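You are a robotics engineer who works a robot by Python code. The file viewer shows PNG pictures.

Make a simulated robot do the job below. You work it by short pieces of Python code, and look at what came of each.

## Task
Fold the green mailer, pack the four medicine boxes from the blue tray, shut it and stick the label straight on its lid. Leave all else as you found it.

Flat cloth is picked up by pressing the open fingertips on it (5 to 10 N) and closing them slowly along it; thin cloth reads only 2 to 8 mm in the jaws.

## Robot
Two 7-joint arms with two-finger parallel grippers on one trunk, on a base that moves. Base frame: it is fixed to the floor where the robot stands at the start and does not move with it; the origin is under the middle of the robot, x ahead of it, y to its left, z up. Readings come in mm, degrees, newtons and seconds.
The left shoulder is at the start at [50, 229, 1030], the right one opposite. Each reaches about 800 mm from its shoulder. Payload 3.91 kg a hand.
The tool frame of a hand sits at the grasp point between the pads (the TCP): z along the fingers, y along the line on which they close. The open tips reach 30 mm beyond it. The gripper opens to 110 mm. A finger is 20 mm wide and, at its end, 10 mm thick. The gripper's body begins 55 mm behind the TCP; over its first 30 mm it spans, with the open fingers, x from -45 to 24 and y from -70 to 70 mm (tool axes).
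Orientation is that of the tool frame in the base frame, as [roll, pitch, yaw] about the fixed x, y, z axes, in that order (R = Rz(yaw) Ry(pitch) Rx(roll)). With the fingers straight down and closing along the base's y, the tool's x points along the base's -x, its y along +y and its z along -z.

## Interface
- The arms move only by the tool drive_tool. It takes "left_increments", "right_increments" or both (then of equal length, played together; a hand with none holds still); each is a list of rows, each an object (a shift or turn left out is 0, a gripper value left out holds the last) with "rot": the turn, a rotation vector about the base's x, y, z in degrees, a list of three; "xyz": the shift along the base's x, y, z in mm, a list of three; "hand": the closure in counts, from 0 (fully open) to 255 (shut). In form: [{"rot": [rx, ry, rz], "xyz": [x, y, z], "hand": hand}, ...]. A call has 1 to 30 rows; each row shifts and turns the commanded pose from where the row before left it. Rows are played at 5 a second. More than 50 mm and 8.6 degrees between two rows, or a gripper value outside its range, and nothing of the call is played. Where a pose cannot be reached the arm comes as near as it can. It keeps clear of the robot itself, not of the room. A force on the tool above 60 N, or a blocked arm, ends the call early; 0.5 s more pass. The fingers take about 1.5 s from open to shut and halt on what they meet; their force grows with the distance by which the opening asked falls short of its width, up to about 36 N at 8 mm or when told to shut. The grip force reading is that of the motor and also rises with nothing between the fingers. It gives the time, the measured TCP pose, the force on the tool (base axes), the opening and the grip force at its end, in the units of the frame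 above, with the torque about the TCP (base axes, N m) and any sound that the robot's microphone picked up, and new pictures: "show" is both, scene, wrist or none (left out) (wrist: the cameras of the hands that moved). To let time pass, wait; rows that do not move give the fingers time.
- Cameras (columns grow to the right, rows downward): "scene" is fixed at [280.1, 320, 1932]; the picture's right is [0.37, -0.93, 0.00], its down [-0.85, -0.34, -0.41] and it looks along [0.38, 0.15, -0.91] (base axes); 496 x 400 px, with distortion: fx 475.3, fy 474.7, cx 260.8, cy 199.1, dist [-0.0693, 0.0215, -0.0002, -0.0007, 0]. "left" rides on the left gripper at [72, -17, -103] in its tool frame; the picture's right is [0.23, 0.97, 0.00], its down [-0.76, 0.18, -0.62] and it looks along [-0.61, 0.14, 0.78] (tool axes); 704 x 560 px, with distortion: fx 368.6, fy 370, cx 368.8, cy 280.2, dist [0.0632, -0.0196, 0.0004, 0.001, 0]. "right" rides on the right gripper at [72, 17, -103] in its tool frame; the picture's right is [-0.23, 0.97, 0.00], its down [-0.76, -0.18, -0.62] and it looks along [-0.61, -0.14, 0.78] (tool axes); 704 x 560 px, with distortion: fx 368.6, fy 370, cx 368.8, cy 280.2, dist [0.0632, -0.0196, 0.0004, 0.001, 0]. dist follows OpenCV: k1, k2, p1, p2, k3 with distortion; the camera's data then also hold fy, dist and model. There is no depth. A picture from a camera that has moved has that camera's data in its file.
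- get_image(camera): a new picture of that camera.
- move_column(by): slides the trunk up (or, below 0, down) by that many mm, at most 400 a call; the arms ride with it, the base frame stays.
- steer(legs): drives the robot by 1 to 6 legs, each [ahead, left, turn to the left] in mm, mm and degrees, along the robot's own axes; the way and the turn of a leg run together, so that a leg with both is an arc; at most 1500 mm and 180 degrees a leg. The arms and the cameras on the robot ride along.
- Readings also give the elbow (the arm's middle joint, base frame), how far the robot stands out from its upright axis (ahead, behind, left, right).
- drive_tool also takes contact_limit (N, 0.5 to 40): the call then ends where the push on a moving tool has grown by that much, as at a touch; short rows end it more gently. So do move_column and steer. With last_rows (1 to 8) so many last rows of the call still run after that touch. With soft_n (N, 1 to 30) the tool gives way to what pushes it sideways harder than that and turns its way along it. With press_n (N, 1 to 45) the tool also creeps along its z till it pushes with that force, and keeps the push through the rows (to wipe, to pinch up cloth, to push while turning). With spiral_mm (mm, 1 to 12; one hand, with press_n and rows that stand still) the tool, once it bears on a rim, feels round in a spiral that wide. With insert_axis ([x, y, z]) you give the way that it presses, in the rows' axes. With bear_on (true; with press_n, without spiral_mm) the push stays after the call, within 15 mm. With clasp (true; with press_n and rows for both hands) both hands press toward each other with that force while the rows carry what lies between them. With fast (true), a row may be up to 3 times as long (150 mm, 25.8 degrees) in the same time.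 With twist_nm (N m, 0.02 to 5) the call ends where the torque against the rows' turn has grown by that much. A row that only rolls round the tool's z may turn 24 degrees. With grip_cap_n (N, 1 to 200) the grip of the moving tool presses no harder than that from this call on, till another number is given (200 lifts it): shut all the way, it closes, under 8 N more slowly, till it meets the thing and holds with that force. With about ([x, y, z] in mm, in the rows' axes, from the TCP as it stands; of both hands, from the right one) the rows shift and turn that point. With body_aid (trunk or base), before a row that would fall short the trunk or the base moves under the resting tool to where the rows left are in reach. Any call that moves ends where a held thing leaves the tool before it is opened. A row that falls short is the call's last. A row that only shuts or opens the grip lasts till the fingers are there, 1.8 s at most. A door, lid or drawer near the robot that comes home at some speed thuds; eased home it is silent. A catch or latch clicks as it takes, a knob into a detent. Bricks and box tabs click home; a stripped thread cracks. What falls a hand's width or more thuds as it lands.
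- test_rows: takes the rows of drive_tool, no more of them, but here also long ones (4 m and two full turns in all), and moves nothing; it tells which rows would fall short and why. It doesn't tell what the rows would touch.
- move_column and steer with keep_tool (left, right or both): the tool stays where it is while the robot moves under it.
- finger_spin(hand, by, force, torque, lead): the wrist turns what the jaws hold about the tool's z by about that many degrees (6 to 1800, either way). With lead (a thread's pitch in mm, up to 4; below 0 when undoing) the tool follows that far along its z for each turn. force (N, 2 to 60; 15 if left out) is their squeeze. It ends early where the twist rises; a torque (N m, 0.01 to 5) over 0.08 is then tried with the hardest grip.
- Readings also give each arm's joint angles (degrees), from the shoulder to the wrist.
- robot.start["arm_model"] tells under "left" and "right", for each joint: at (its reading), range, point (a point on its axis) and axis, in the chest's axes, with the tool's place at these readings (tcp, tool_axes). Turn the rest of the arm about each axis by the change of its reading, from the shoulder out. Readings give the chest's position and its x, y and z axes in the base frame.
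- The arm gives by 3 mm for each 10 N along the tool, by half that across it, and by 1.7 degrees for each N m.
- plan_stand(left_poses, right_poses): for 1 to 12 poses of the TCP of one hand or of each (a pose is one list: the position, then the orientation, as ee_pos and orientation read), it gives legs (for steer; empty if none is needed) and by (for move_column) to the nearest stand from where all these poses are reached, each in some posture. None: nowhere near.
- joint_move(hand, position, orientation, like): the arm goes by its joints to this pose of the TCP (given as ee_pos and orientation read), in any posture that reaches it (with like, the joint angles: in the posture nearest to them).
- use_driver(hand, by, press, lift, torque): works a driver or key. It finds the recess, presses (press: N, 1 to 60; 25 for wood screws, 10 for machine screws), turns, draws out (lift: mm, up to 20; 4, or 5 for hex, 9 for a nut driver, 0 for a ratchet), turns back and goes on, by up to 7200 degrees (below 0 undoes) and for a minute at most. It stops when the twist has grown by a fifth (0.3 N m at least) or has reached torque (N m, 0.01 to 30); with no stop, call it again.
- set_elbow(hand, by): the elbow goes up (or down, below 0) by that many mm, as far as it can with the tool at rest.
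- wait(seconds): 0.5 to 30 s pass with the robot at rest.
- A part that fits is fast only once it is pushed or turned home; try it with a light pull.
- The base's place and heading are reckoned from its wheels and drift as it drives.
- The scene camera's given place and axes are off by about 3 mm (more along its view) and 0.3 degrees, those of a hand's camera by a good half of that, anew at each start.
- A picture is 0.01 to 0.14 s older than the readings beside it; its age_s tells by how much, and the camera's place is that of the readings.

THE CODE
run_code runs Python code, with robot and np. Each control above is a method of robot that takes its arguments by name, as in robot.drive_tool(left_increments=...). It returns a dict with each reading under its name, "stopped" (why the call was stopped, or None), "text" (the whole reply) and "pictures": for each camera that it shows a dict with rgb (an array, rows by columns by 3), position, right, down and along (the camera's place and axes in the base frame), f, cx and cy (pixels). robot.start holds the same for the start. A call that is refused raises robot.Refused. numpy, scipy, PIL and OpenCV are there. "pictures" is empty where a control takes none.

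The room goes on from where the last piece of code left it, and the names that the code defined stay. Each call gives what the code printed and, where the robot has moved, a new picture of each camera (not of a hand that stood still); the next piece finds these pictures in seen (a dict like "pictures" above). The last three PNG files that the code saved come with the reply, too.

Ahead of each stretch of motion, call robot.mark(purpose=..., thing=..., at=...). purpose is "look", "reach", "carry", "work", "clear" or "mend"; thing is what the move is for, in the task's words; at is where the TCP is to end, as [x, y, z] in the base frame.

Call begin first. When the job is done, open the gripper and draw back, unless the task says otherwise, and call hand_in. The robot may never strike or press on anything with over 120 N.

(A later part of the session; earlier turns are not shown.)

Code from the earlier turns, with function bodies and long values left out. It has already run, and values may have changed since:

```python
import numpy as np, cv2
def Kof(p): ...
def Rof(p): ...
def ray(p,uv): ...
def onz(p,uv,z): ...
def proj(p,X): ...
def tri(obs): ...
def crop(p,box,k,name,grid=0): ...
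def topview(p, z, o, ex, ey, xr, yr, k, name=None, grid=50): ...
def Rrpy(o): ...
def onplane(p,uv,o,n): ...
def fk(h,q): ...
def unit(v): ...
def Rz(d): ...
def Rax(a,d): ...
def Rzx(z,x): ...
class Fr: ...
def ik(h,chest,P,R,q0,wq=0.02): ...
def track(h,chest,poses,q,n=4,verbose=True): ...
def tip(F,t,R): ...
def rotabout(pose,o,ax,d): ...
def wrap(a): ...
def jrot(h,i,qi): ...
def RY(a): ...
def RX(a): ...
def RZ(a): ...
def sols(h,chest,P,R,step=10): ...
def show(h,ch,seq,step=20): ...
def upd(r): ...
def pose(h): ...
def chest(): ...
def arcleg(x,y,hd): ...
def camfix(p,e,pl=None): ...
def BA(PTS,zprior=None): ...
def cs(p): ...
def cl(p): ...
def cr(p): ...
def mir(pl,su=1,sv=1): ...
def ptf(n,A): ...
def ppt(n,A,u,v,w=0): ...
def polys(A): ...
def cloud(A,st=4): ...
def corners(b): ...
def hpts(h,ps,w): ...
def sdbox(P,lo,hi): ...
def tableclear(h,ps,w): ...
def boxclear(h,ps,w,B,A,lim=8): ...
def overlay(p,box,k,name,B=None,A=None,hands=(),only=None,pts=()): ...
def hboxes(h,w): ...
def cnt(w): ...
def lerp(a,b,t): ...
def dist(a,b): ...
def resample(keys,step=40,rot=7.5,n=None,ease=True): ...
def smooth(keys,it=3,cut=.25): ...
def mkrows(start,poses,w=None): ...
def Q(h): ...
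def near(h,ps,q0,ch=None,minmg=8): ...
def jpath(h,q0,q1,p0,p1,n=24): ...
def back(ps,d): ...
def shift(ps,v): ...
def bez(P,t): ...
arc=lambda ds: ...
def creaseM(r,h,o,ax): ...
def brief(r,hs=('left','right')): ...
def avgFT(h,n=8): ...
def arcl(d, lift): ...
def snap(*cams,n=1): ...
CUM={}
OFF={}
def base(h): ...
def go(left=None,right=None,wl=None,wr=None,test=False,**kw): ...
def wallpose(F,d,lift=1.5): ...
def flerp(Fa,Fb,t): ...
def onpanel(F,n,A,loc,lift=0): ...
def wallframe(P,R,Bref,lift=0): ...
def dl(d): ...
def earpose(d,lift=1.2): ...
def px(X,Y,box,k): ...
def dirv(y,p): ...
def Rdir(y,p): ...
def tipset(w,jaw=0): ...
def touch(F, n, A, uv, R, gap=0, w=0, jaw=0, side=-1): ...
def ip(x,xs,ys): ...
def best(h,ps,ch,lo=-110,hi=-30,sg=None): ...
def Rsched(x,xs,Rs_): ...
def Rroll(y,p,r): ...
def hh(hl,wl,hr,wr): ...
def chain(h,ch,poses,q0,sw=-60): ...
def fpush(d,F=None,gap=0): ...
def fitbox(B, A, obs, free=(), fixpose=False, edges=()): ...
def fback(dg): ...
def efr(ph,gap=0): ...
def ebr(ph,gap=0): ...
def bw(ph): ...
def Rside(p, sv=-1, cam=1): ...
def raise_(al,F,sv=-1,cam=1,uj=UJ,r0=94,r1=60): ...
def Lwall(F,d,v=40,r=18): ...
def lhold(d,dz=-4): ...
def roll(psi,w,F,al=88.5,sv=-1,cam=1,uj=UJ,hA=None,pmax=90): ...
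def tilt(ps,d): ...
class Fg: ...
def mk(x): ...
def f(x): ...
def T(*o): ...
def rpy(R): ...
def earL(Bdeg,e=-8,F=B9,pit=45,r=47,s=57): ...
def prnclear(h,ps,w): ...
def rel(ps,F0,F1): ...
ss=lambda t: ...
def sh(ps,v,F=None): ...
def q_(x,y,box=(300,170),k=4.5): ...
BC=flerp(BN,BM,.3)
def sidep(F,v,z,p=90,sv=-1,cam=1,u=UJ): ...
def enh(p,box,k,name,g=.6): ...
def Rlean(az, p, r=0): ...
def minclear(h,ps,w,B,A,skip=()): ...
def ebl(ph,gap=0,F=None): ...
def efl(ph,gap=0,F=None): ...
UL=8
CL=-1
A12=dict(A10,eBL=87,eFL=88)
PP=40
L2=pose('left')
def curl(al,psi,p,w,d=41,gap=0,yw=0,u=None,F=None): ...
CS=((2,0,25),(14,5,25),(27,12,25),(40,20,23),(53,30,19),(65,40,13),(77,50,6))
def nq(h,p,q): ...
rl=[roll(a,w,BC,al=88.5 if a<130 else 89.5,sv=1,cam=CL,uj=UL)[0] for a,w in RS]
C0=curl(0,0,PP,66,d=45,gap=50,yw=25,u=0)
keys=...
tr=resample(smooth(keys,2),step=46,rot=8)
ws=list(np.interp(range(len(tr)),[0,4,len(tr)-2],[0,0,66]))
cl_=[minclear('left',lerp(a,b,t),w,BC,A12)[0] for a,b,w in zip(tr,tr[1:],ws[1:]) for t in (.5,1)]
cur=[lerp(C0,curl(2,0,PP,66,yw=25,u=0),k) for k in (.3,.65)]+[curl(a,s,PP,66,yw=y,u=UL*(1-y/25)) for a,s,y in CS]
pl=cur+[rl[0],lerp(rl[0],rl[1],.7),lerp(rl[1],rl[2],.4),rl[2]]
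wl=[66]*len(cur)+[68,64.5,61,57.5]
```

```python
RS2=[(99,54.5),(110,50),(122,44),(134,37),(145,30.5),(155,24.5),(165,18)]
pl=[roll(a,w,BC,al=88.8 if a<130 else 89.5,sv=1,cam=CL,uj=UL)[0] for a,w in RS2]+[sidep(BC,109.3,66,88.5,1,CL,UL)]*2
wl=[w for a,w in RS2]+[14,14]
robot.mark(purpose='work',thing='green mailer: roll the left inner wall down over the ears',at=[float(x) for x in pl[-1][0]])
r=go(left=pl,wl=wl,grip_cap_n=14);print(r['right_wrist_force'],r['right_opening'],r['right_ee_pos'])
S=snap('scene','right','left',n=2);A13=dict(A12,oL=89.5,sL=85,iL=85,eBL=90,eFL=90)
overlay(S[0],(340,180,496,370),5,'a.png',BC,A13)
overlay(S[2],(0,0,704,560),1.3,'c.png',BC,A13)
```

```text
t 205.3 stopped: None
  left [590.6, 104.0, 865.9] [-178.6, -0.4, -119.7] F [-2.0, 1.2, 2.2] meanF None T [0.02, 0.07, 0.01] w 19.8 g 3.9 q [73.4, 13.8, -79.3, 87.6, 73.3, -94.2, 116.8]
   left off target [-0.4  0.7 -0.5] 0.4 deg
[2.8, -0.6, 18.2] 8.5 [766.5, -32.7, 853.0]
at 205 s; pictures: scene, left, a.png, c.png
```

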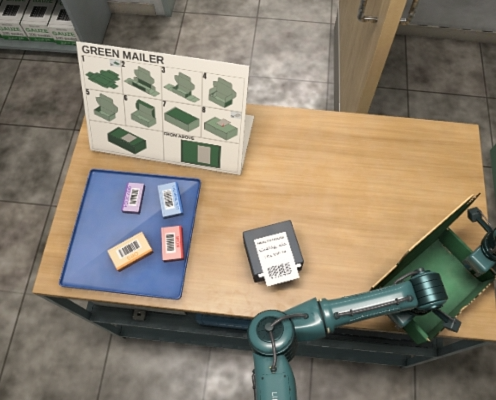

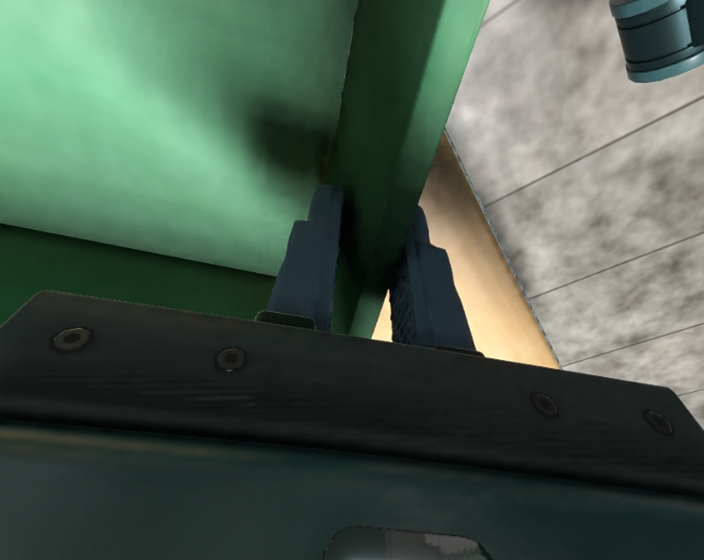

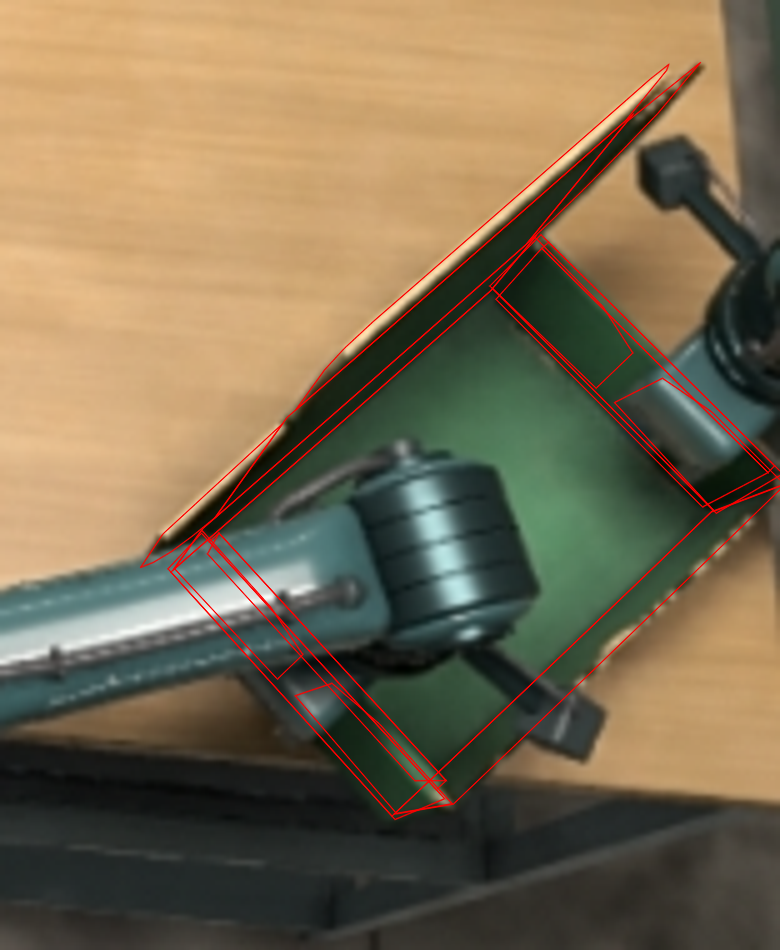

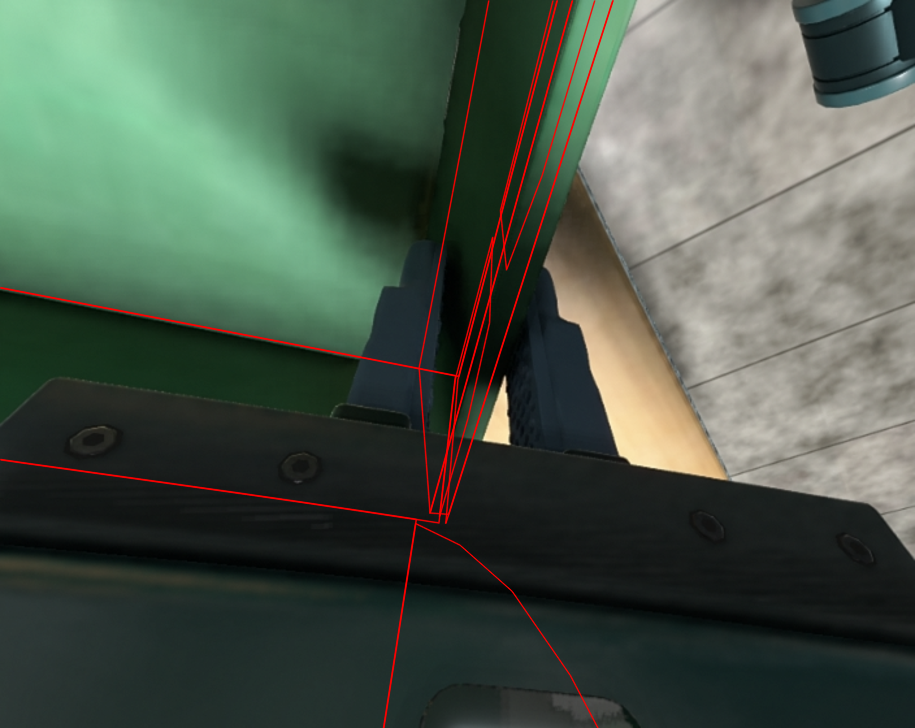

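```python
x=robot.get_image(camera='left');print({k:v for k,v in x.items() if k not in('pictures','text')})
S=snap('left',n=6);enh(S,(290,0,490,200),5,'a.png',.6)
for u in (23,-23,-55): print(u,[proj(S,BC.p((u,v,2.6))).round(1) for v in (95,100,106,112)],[proj(S,BC.p((u,v,76))).round(1) for v in (106.7,115.3)])
```

```text
{'stopped': None, 'taken': ''}
23 [array([334.4, 203.8]), array([344.5, 206. ]), array([356.5, 208.7]), array([368.4, 211.4])] [array([347.3, 311.2]), array([372.3, 315.9])]
-23 [array([353.2, 102.1]), array([365.2, 105.3]), array([379.4, 109. ]), array([393.5, 112.6])] [array([381.1, 183.3]), array([413.1, 190.7])]
-55 [array([371.3,   3.2]), array([385.2,   7.3]), array([401.6,  12.1]), array([417.8,  16.9])] [array([420.4,  34.7]), array([460.7,  46. ])]
at 205 s; pictures: a.png
```

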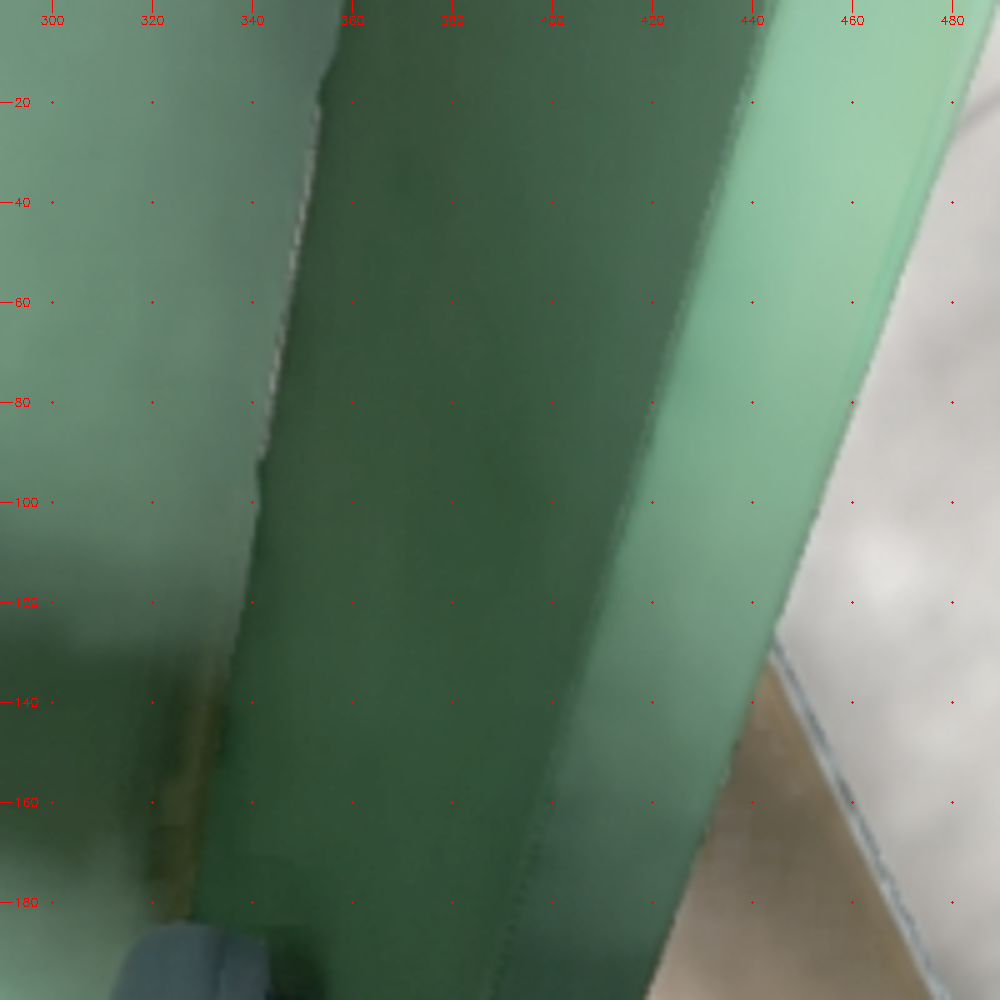

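```python
def palm(F,sv,cam,ut,zt,th,v=110.6):
    # fingertips' centre at (ut,zt); the hand leans toward the front wall by th degrees
    R=Rax((0,1,0),-th)@Rside(90,sv,cam);return F.pose(np.array([ut,sv*v,zt])-30*R[:,2],R)
def edgez(F,ps,x,z): return F.inv(ps[0]+ps[1]@np.array([x,0,z])).round(1)
pl=[palm(BC,1,CL,ut,zt,th,v) for ut,zt,th,v in ((9,32,4,109.6),(10,28,11,110),(12,25,18,110.3),(13,23,25,110.5),(14,21,30,110.5),(14,21,30,110.5))]
for p in pl: print(BC.inv(p[0]).round(0),edgez(BC,p,24,-55),minclear('left',p,11,BC,dict(A13,sL=75,iL=105),('iL','oL','sL','eBL','eFL')),hh(p,11,pose('right'),9),round(tableclear('left',p,11)))
if go(left=pl,wl=11,test=True):
    robot.mark(purpose='work',thing='green mailer: press the left inner wall out against the ears',at=[float(x) for x in pl[-1][0]])
    r=go(left=pl,wl=[14,12,11,11,11,11],grip_cap_n=200);print(r['right_wrist_force'],r['right_opening'],r['right_ee_pos'])
    S=snap('scene','right','left',n=3)
    overlay(S[0],(340,180,496,370),5,'a.png',BC,A13)
    enh(S[2],(250,0,520,330),3,'c.png',.6)
```

```text
[  7. 110.  62.] [-20.9 109.6 115.1] (30, 'f+/base') 107 31
[  4. 110.  57.] [-29.8 110.  106.9] (25, 'f-/base') 108 26
[  3. 110.  54.] [-37.1 110.3  98.4] (21, 'f-/base') 108 22
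[  0. 110.  50.] [-44.7 110.5  89.9] (14, 'body/sL') 108 19
[ -1. 110.  47.] [-49.3 110.5  82.6] (7, 'body/iL') 108 16
[ -1. 110.  47.] [-49.3 110.5  82.6] (7, 'body/iL') 108 16
6 rows; every row is in reach
t 207.1 stopped: None
  left [584.5, 92.1, 861.0] [-179.4, 29.8, -119.5] F [-8.0, -1.4, 31.3] meanF None T [-0.15, -0.02, 0.03] w 15.2 g 21.8 q [78.8, 2.9, -94.1, 90.2, 56.6, -105.4, 131.2]
   left off target [-1.  -4.  13.6] 0.6 deg
[7.3, 0.9, 16.2] 8.5 [766.5, -32.7, 853.0]
at 207 s; pictures: scene, left, a.png, c.png
```

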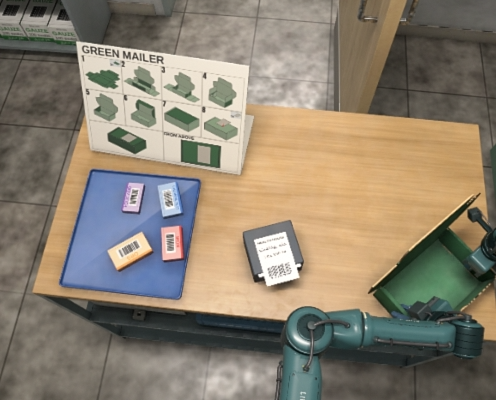

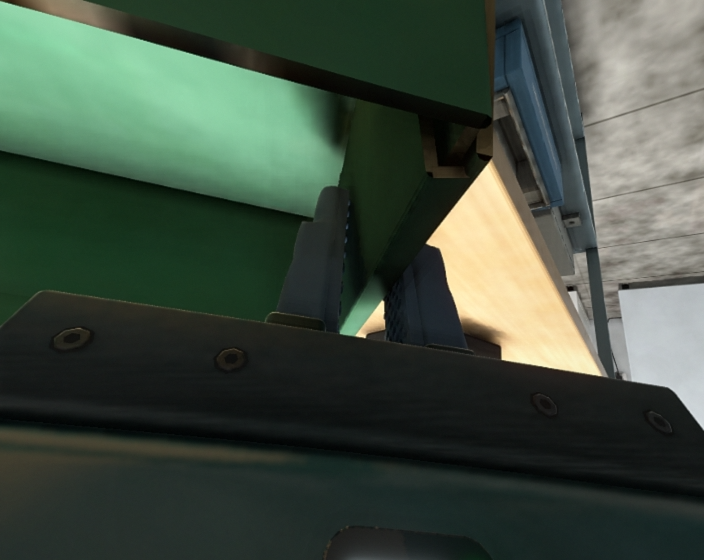

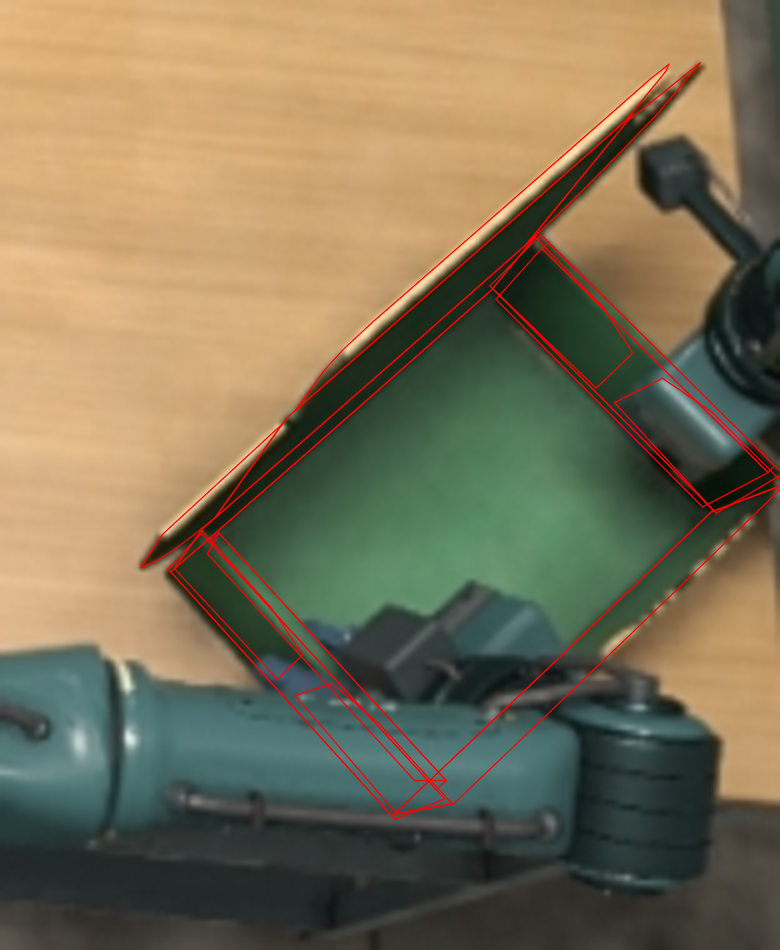

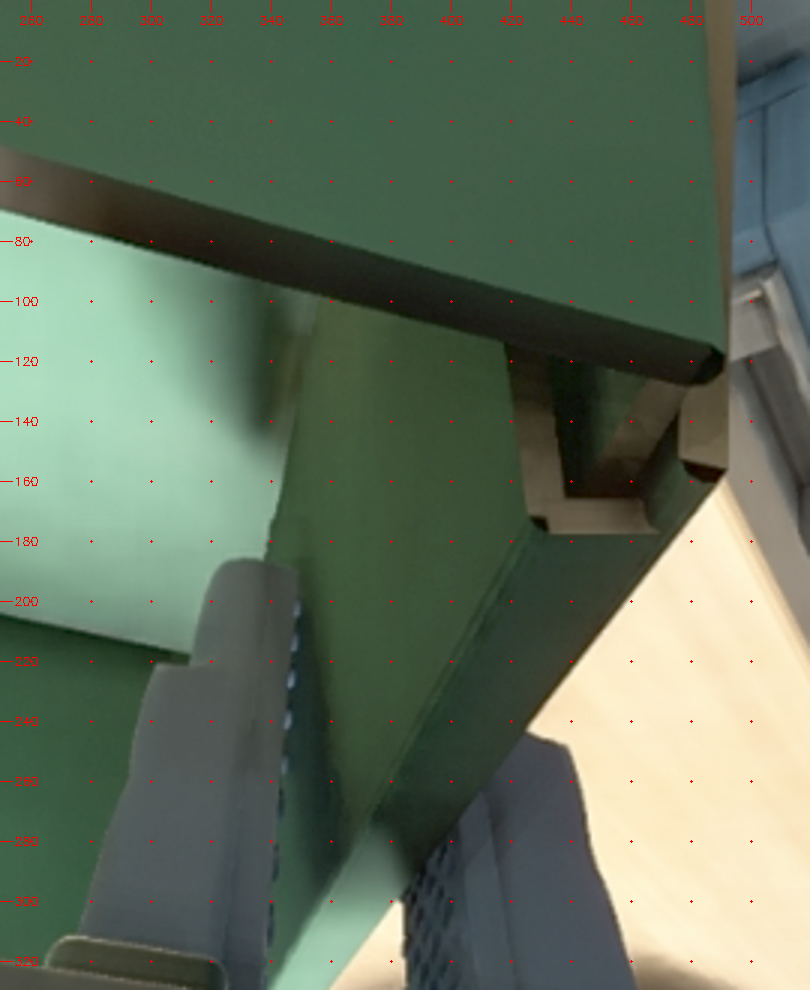

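```python
P0=pose('left');CUM['left']=(pl[-1][0].copy(),pl[-1][1].copy());OFF['left']=[(np.zeros(3),np.zeros(3))]
print(BC.inv(P0[0]))
T1=BC.pose(BC.inv(P0[0])*[1,0,1]+[0,110.8,-1],BC.R.T@pl[-1][1])
robot.mark(purpose='mend',thing='green mailer: ease the push so that the left tabs slide to their slots',at=[float(x) for x in T1[0]])
r=go(left=[lerp(pl[-1],T1,.6),T1,T1,T1],wl=[11,9,6,6]);print(r['right_wrist_force'],r['right_opening'],r['right_ee_pos'])
S=snap('scene','right','left',n=3)
enh(S[2],(250,0,520,330),3,'c.png',.6)
```

```text
[ -4.98 109.39  60.6 ]
t 208.0 stopped: None
  left [582.1, 94.2, 860.9] [-179.8, 30.1, -119.7] F [-7.6, 2.8, 6.6] meanF [-8.48, 3.32, 6.27] T [-0.06, -0.08, 0.0] w 9.4 g 16.9 q [81.6, 2.8, -97.0, 90.8, 59.9, -103.6, 133.0]
   left off target [-1.2  1.4  0.9] 0.2 deg
[4.0, 0.1, 18.2] 8.5 [766.7, -32.9, 853.0]
at 208 s; pictures: scene, left, c.png
```

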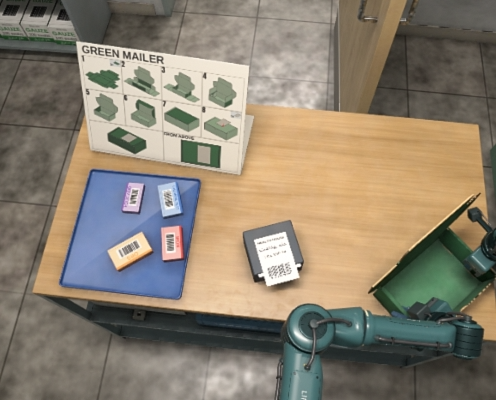

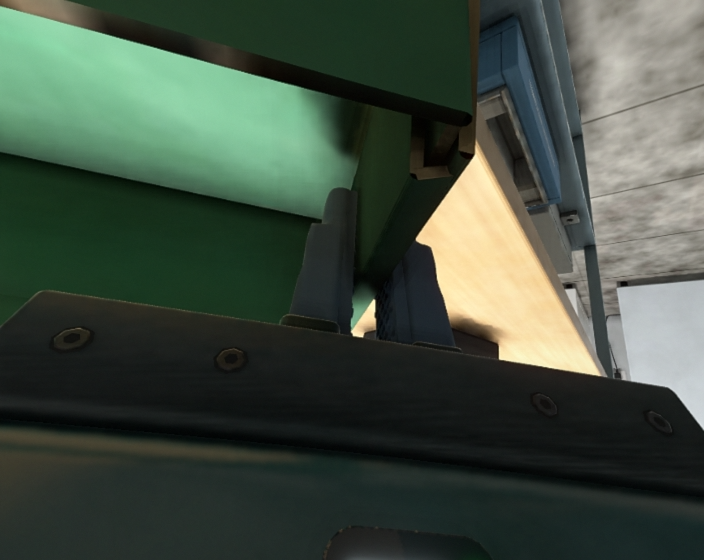

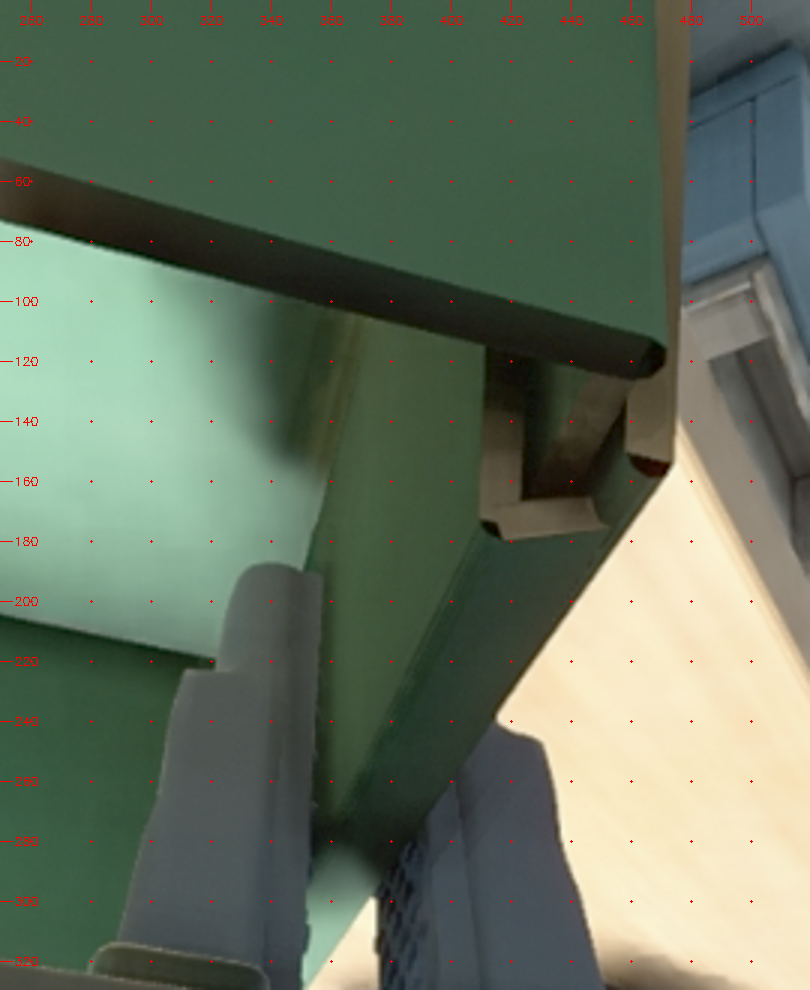

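```python
Rt=BC.R.T@T1[1]
pl=[BC.pose([-5,112.3,z],Rt) for z in (58,52,46,42,38,34,34)]
robot.mark(purpose='work',thing='green mailer: press the left wall top down till its tabs click',at=[float(x) for x in pl[-1][0]])
r=go(left=pl,wl=8.5);print(r['right_wrist_force'],r['right_opening'],r['right_ee_pos'],BC.inv(pose('left')[0]))
S=snap('scene','right','left',n=3)
enh(S[2],(250,0,600,400),2.5,'c.png',.6)
```

```text
t 209.7 stopped: None
  left [580.8, 93.3, 843.7] [179.9, 30.0, -119.9] F [-6.3, 1.2, 23.9] meanF None T [-0.07, 0.27, 0.05] w 9.5 g 17.5 q [79.7, 2.6, -98.1, 89.7, 58.2, -102.4, 132.9]
  >> heard: click, click
   left off target [-1.2 -0.2  9.3] 0.2 deg
[5.6, 0.8, 16.8] 8.5 [766.6, -33.0, 853.0] [ -5.77 113.2   43.3 ]
at 210 s; pictures: scene, left, c.png
```

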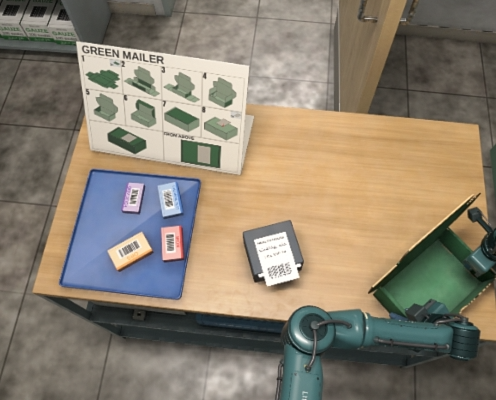

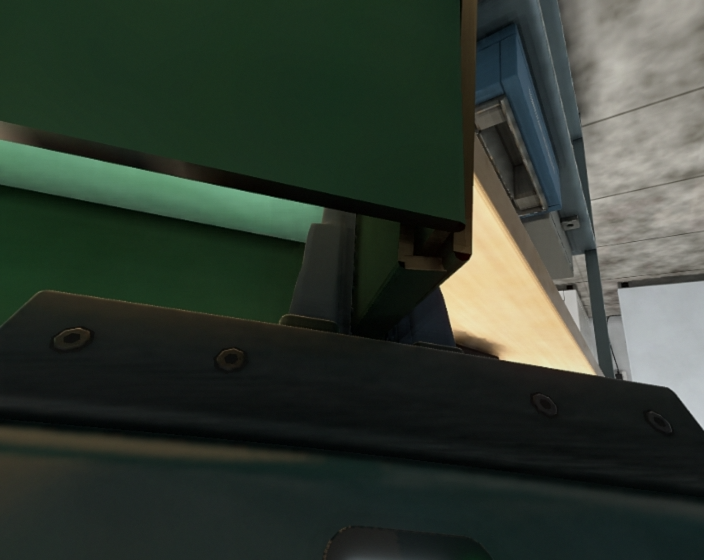

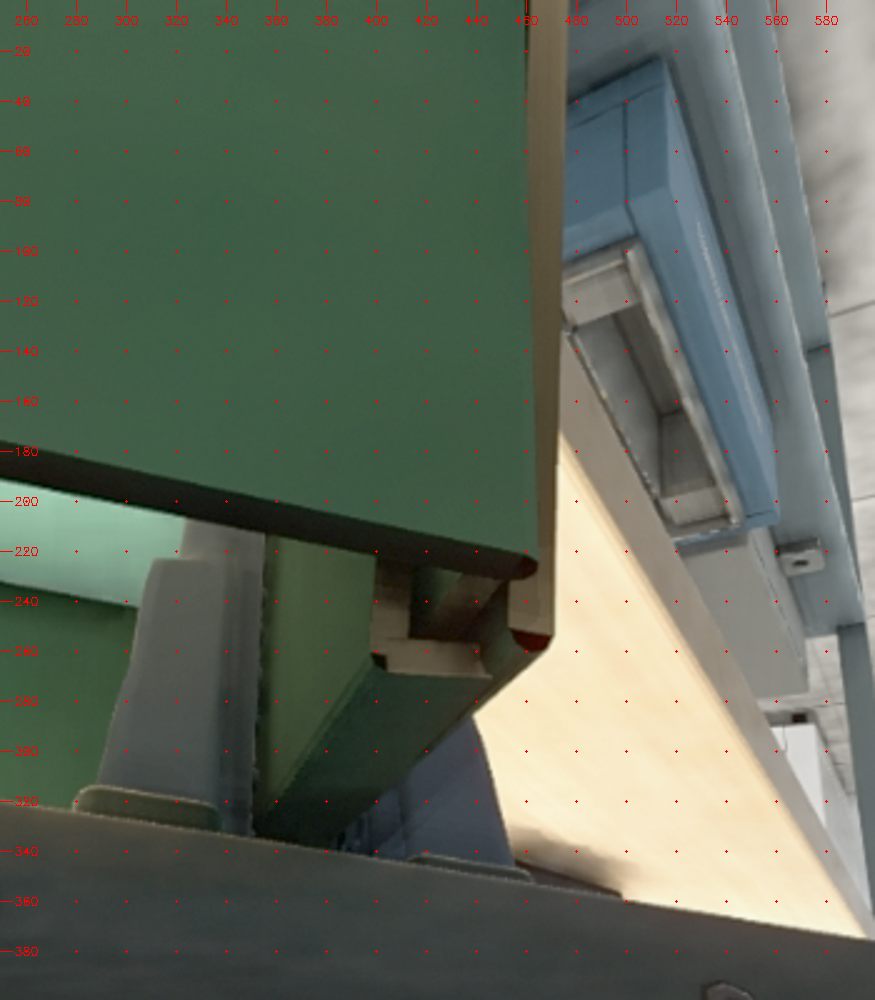

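```python
Lh=BC.pose([-5.5,114,36],Rt)
keysR=((-23,22.5,0),(-17,22.5,5),(-6,22.5,11),(6,22.5,17),(17,22.5,22),(23,22.5,25),(23,22,25),(23,21,25))
pr=[palm(BC,-1,1,ut,zt,th,110.2) for ut,zt,th in keysR]
for p in pr: print(BC.inv(p[0]).round(0),edgez(BC,p,-45,-58),minclear('right',p,10,BC,A13,('iR','oR','sR','eBR','eFR')),hh(Lh,9,p,10))
wr=[10.5]*5+[7.5]*3
if go(left=[Lh],wl=0,right=pr,wr=wr,test=True):
    robot.mark(purpose='work',thing='green mailer: bring the palm over the right wall top',at=[float(x) for x in pr[-1][0]])
    r=go(left=[Lh],wl=0,right=pr,wr=wr,grip_cap_n=200);print(BC.inv(pose('left')[0]),BC.inv(pose('right')[0]))
    S=snap('scene','right','left',n=3)
    overlay(S[0],(340,180,496,370),5,'a.png',BC,A13)
```

```text
[ -23. -110.   52.] [ -68.  -110.2  110.5] (5, 'cam/dR') 112
[ -20. -110.   52.] [ -69.5 -110.2  106.2] (11, 'cam/dR') 112
[ -12. -110.   52.] [ -67.  -110.2  100.3] (15, 'cam/dR') 112
[  -3. -110.   51.] [ -62.8 -110.2   93.5] (18, 'bump/iR') 112
[   6. -110.   50.] [ -57.7 -110.2   87.2] (11, 'bump/sR') 112
[  10. -110.   50.] [ -55.  -110.2   83.2] (7, 'bump/sR') 112
[  10. -110.   49.] [ -55.  -110.2   82.7] (7, 'bump/iR') 112
[  10. -110.   48.] [ -55.  -110.2   81.7] (6, 'bump/iR') 112
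8 rows; every row is in reach
t 211.4 stopped: None
  left [582.6, 96.9, 843.5] [179.6, 30.0, -117.4] F [0.2, 3.8, 18.6] meanF None T [0.14, 0.43, 1.26] w 9.1 g 36.0 q [79.5, 2.5, -97.6, 88.7, 58.8, -103.4, 134.4]
  right [781.9, -7.8, 852.4] [-179.4, -23.8, 60.9] F [-4.4, -9.4, 6.5] meanF None T [-0.17, 0.43, 0.47] w 9.5 g 12.8 q [79.5, 32.8, -88.7, 70.6, -92.5, 59.7, -9.3]
   left off target [2.4 3.  7.1] 2.5 deg
   right off target [-0.9 -4.5  3.8] 1.6 deg
[ -1.75 113.41  43.1 ] [   5.99 -111.58   52.  ]
at 211 s; pictures: scene, right, a.png
```

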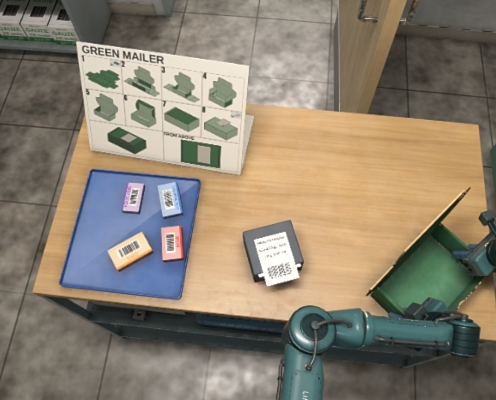

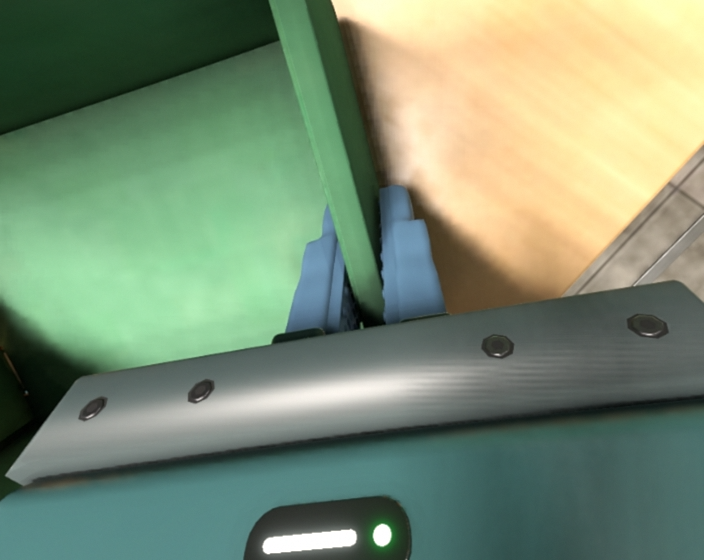

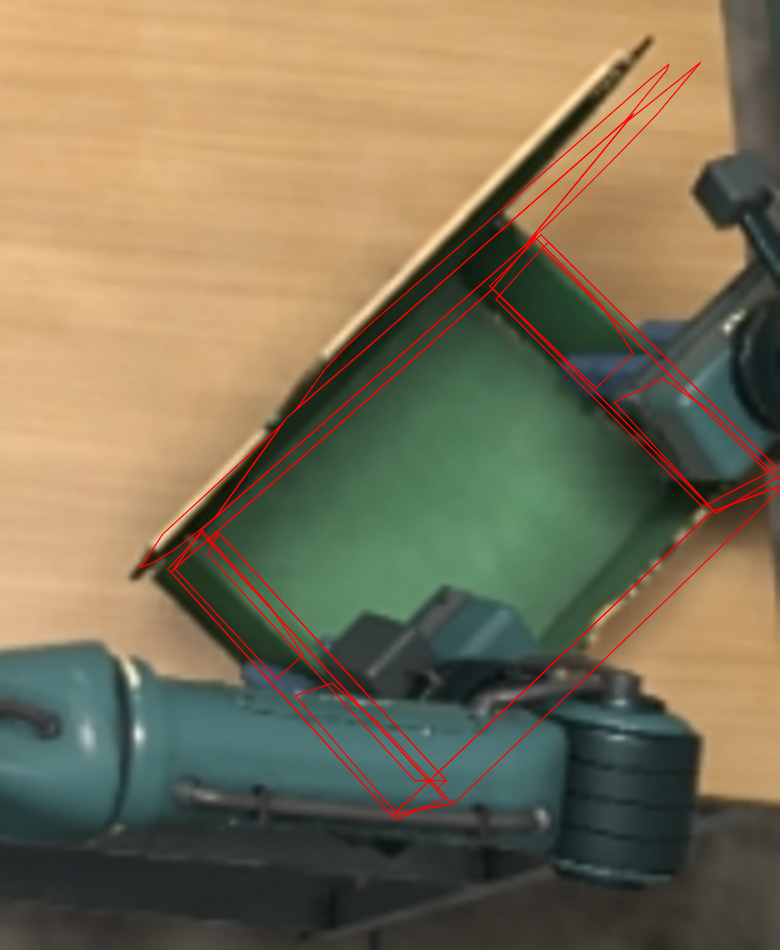

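```python
ps_,pr_,pl_=S
def q5(x,y): return q_(x,y,(340,180),5)
obs=[(ps_,'dL',261,166.5,q5(152,548)),(ps_,'dR',209,-166.5,q5(620,80)),(ps_,'oL',76,114,q5(155,576),-1.3),(ps_,'oR',76,-187,q5(503,214)),(ps_,'F',-145.5,0,q5(600,628))]
eds=[(ps_,'F',(-145.5,100),(-145.5,-100),q5(700,522)),(ps_,'tuck',(356,80),(356,-80),q5(350,330)),(ps_,'tuck',(356,80),(356,-80),q5(600,70)),(ps_,'base',(74,100),(74,-100),q5(300,432),1.3),(ps_,'base',(74,100),(74,-100),q5(440,290),1.3)]
BD,AD=fitbox(BC,A13,[obs[0],obs[2],obs[3],obs[4]],free=('B','F'),edges=eds)
print(BD.inv(pose('right')[0]),edgez(BD,pose('right'),-45,-58),BD.inv(pose('left')[0]))
overlay(S[0],(340,180,496,370),5,'a.png',BD,AD)
overlay(S[1],(0,0,704,560),1.3,'b.png',BD,AD)
```

```text
shift [9.92 4.01] yaw 3.48 {'B': 87.7, 'F': 85.1} res [-0.7  0.1 -1.2  0.1 -0.1  1.2  1.8 -1.6  0.2  0.5 -0.8  0.  -0.2]
[ -10.93 -115.14   52.  ] [ -75.5 -112.5   86.9] [ -5.01 109.91  43.1 ]
at 211 s; pictures: a.png, b.png
```

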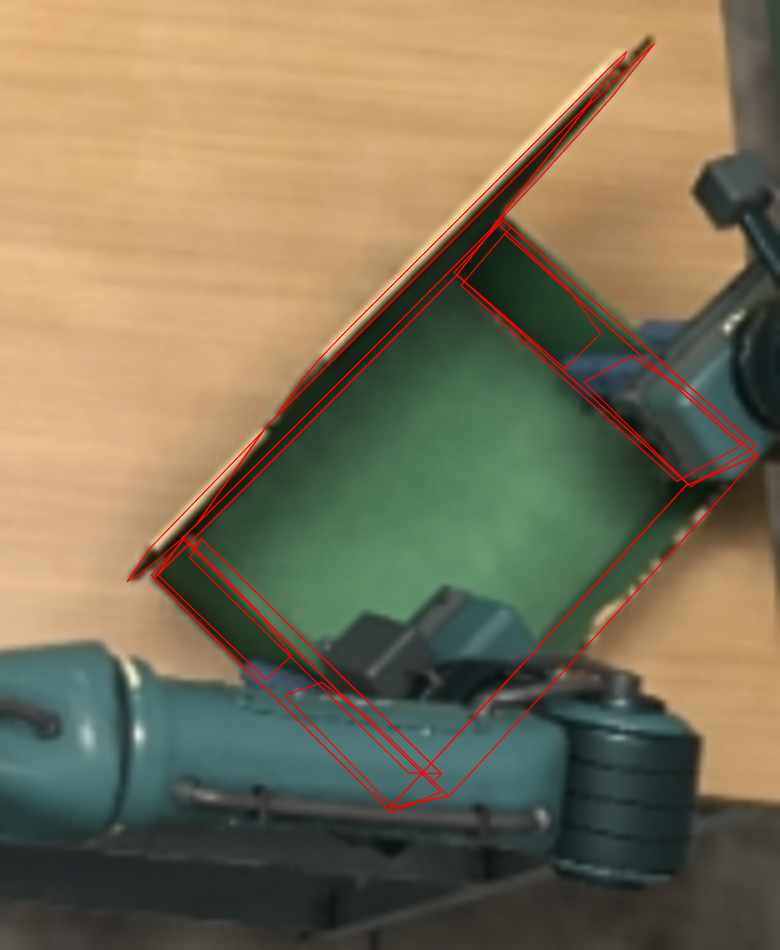

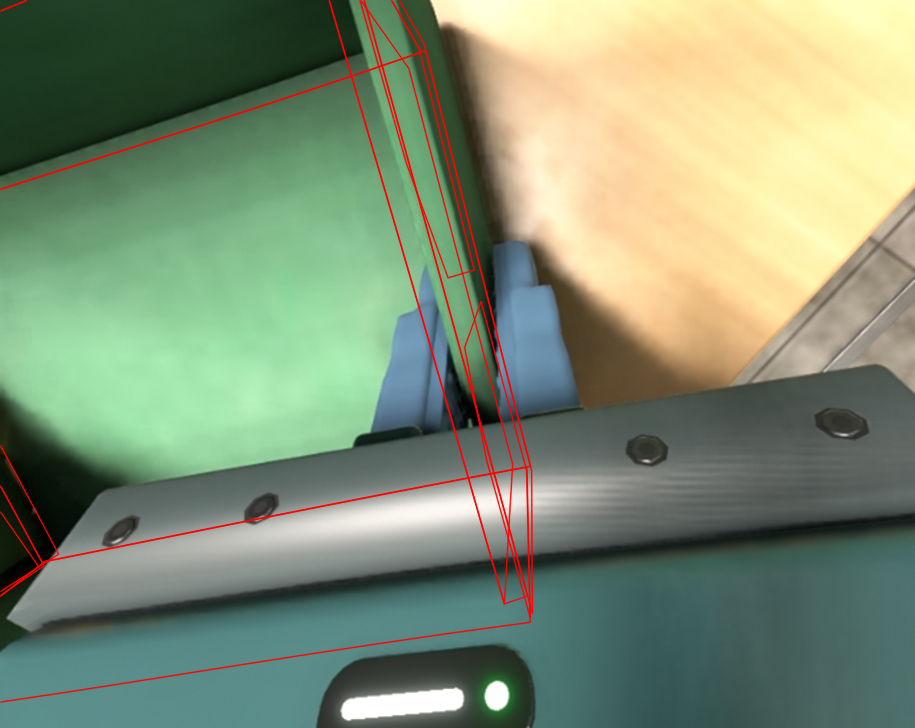

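```python
Lt=rotabout(shift(Lh,(0,0,2)),Lh[0],(0,0,1),-2.5);Lb=rotabout(shift(Lh,(0,0,1)),Lh[0],(0,0,1),0)
Pq=palm(BC,-1,1,23,23,25,110.2)
robot.mark(purpose='mend',thing='green mailer: turn it back so that the right palm is over the wall',at=[float(x) for x in Pq[0]])
r=go(left=[Lh,Lt,Lt,Lt,Lb,Lb,Lb],wl=0,right=[Pq]*7,wr=[17,17,17,17,7.5,7.5,7.5]);print(BC.inv(pose('left')[0]),BC.inv(pose('right')[0]))
S=snap('scene','right','left',n=3)
overlay(S[0],(340,180,496,370),5,'a.png',BC,A13)
overlay(S[1],(0,0,704,560),1.3,'b.png',BC,A13)
```

```text
t 213.7 stopped: None
  left [583.3, 95.7, 843.0] [-179.8, 30.0, -119.7] F [-0.1, 4.0, 17.3] meanF [0.53, 3.03, 16.83] T [-0.04, 0.02, -0.13] w 8.6 g 35.0 q [79.6, 2.9, -97.9, 90.0, 57.7, -102.4, 132.9]
  right [784.5, -5.7, 852.0] [179.8, -24.8, 60.2] F [3.1, -0.9, 0.4] meanF [4.49, -1.28, 0.33] T [-0.14, -0.09, 0.02] w 9.4 g 7.0 q [79.4, 32.9, -88.9, 71.4, -94.0, 58.0, -7.4]
   left off target [3.1 1.8 5.6] 0.2 deg
   right off target [ 1.7 -2.4  1.4] 0.3 deg
[ -2.44 112.21  42.6 ] [   9.1 -112.8   51.6]
at 214 s; pictures: scene, right, a.png, b.png
```

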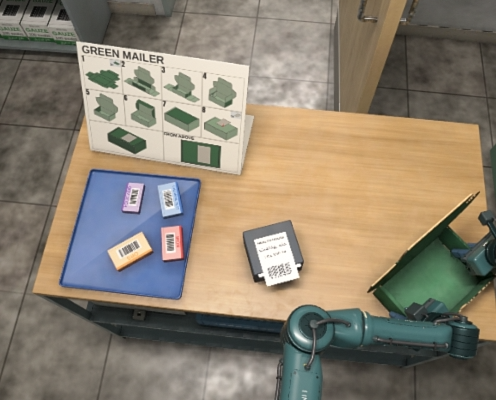

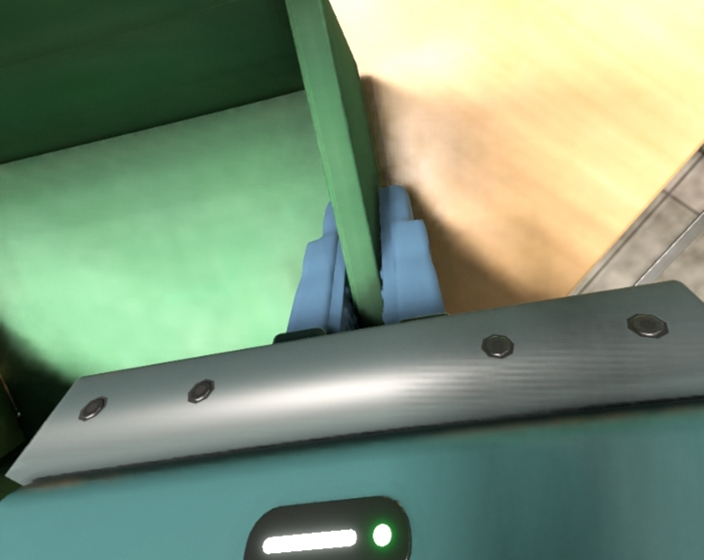

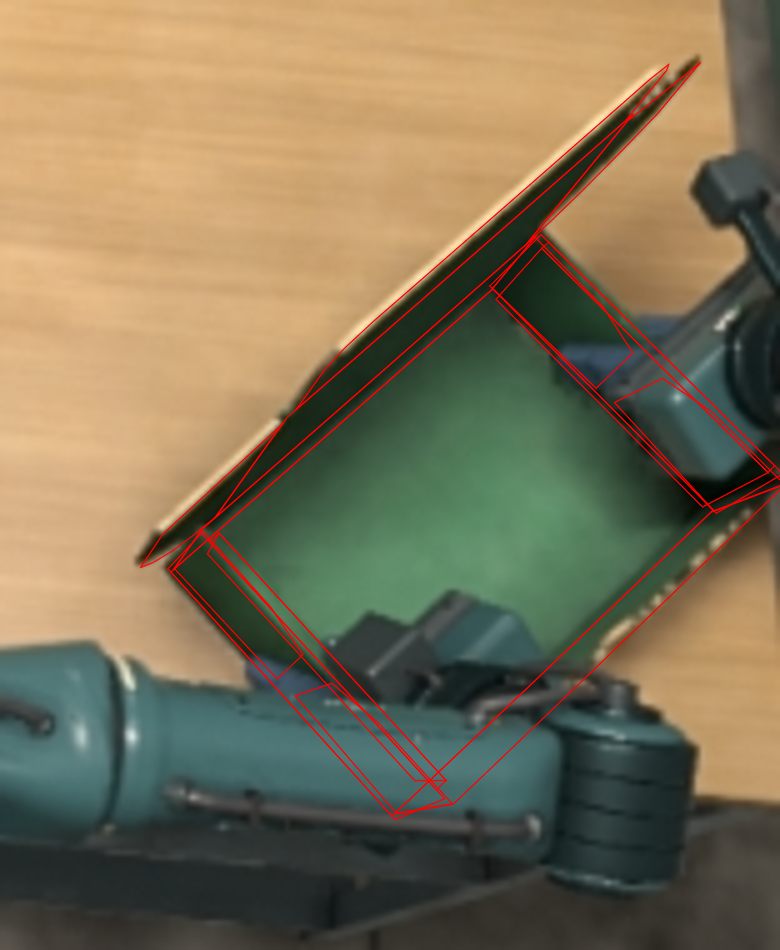

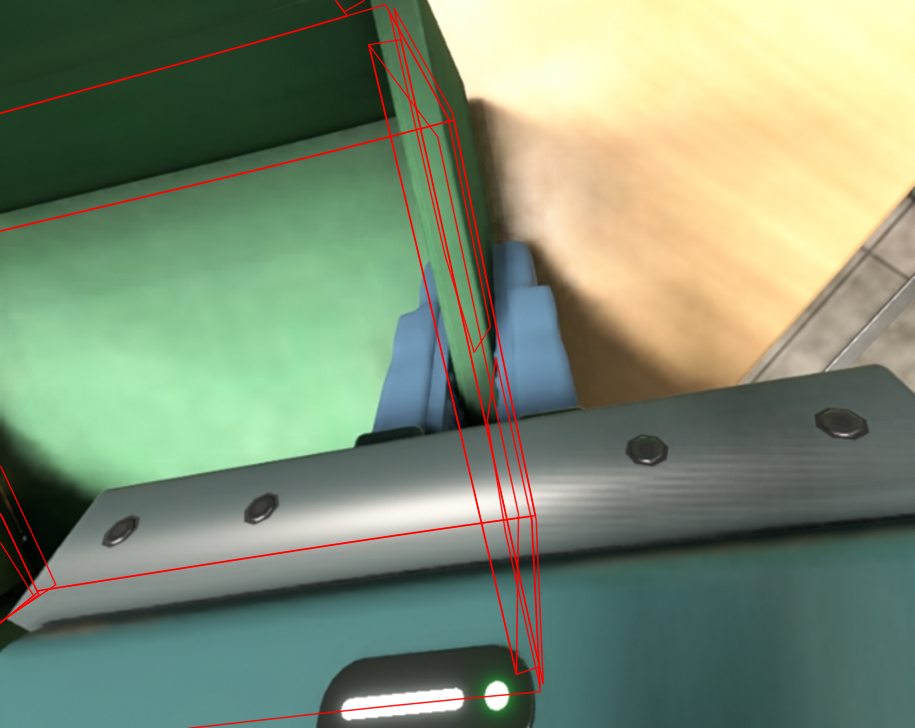

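```python
pr=[palm(BC,-1,1,23,zt,25,111) for zt in (19,15,11,8,6,6)]
robot.mark(purpose='work',thing='green mailer: press the right wall top down till its tabs click',at=[float(x) for x in pr[-1][0]])
r=go(right=pr,wr=7.5);print(r['left_wrist_force'],BC.inv(pose('right')[0]))
```

```text
t 214.9 stopped: None
  right [785.0, -5.9, 843.0] [179.9, -25.4, 60.2] F [0.8, -2.4, 13.3] meanF None T [-0.06, -0.01, -0.02] w 9.3 g 7.3 q [78.2, 32.5, -88.8, 70.3, -94.2, 56.7, -8.1]
   right off target [ 1.5 -2.2  9.4] 0.4 deg
[4.7, 2.6, 15.9] [   9.17 -113.33   42.6 ]
at 215 s; pictures: scene, right
```

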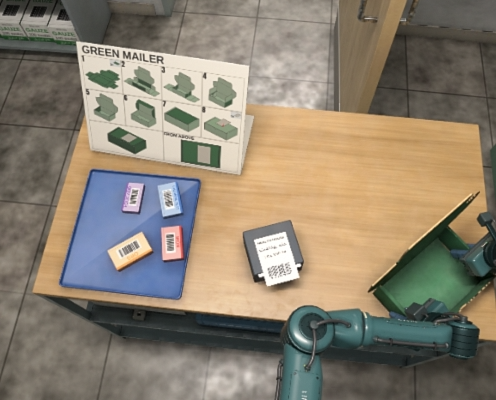

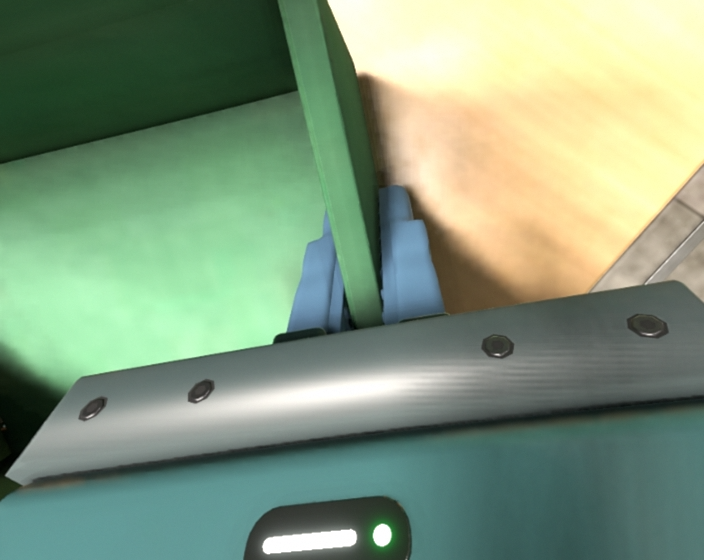

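```python
pr=[palm(BC,-1,1,23,zt,25,111.5) for zt in (1,-4,-9,-12,-12)]
r=go(right=pr,wr=7.5);print(r['left_wrist_force'],BC.inv(pose('right')[0]))
```

```text
t 216.1 stopped: None
  right [785.0, -5.4, 836.0] [179.5, -23.9, 60.2] F [-2.3, -5.2, 34.6] meanF None T [-1.13, 0.59, 0.0] w 9.4 g 9.1 q [78.0, 31.4, -89.2, 68.7, -94.4, 57.6, -8.4]
  >> heard: click, click
   right off target [ 1.  -1.4 20.4] 1.2 deg
[7.1, 1.3, 13.2] [   9.61 -113.09   35.6 ]
at 216 s; pictures: scene, right
```

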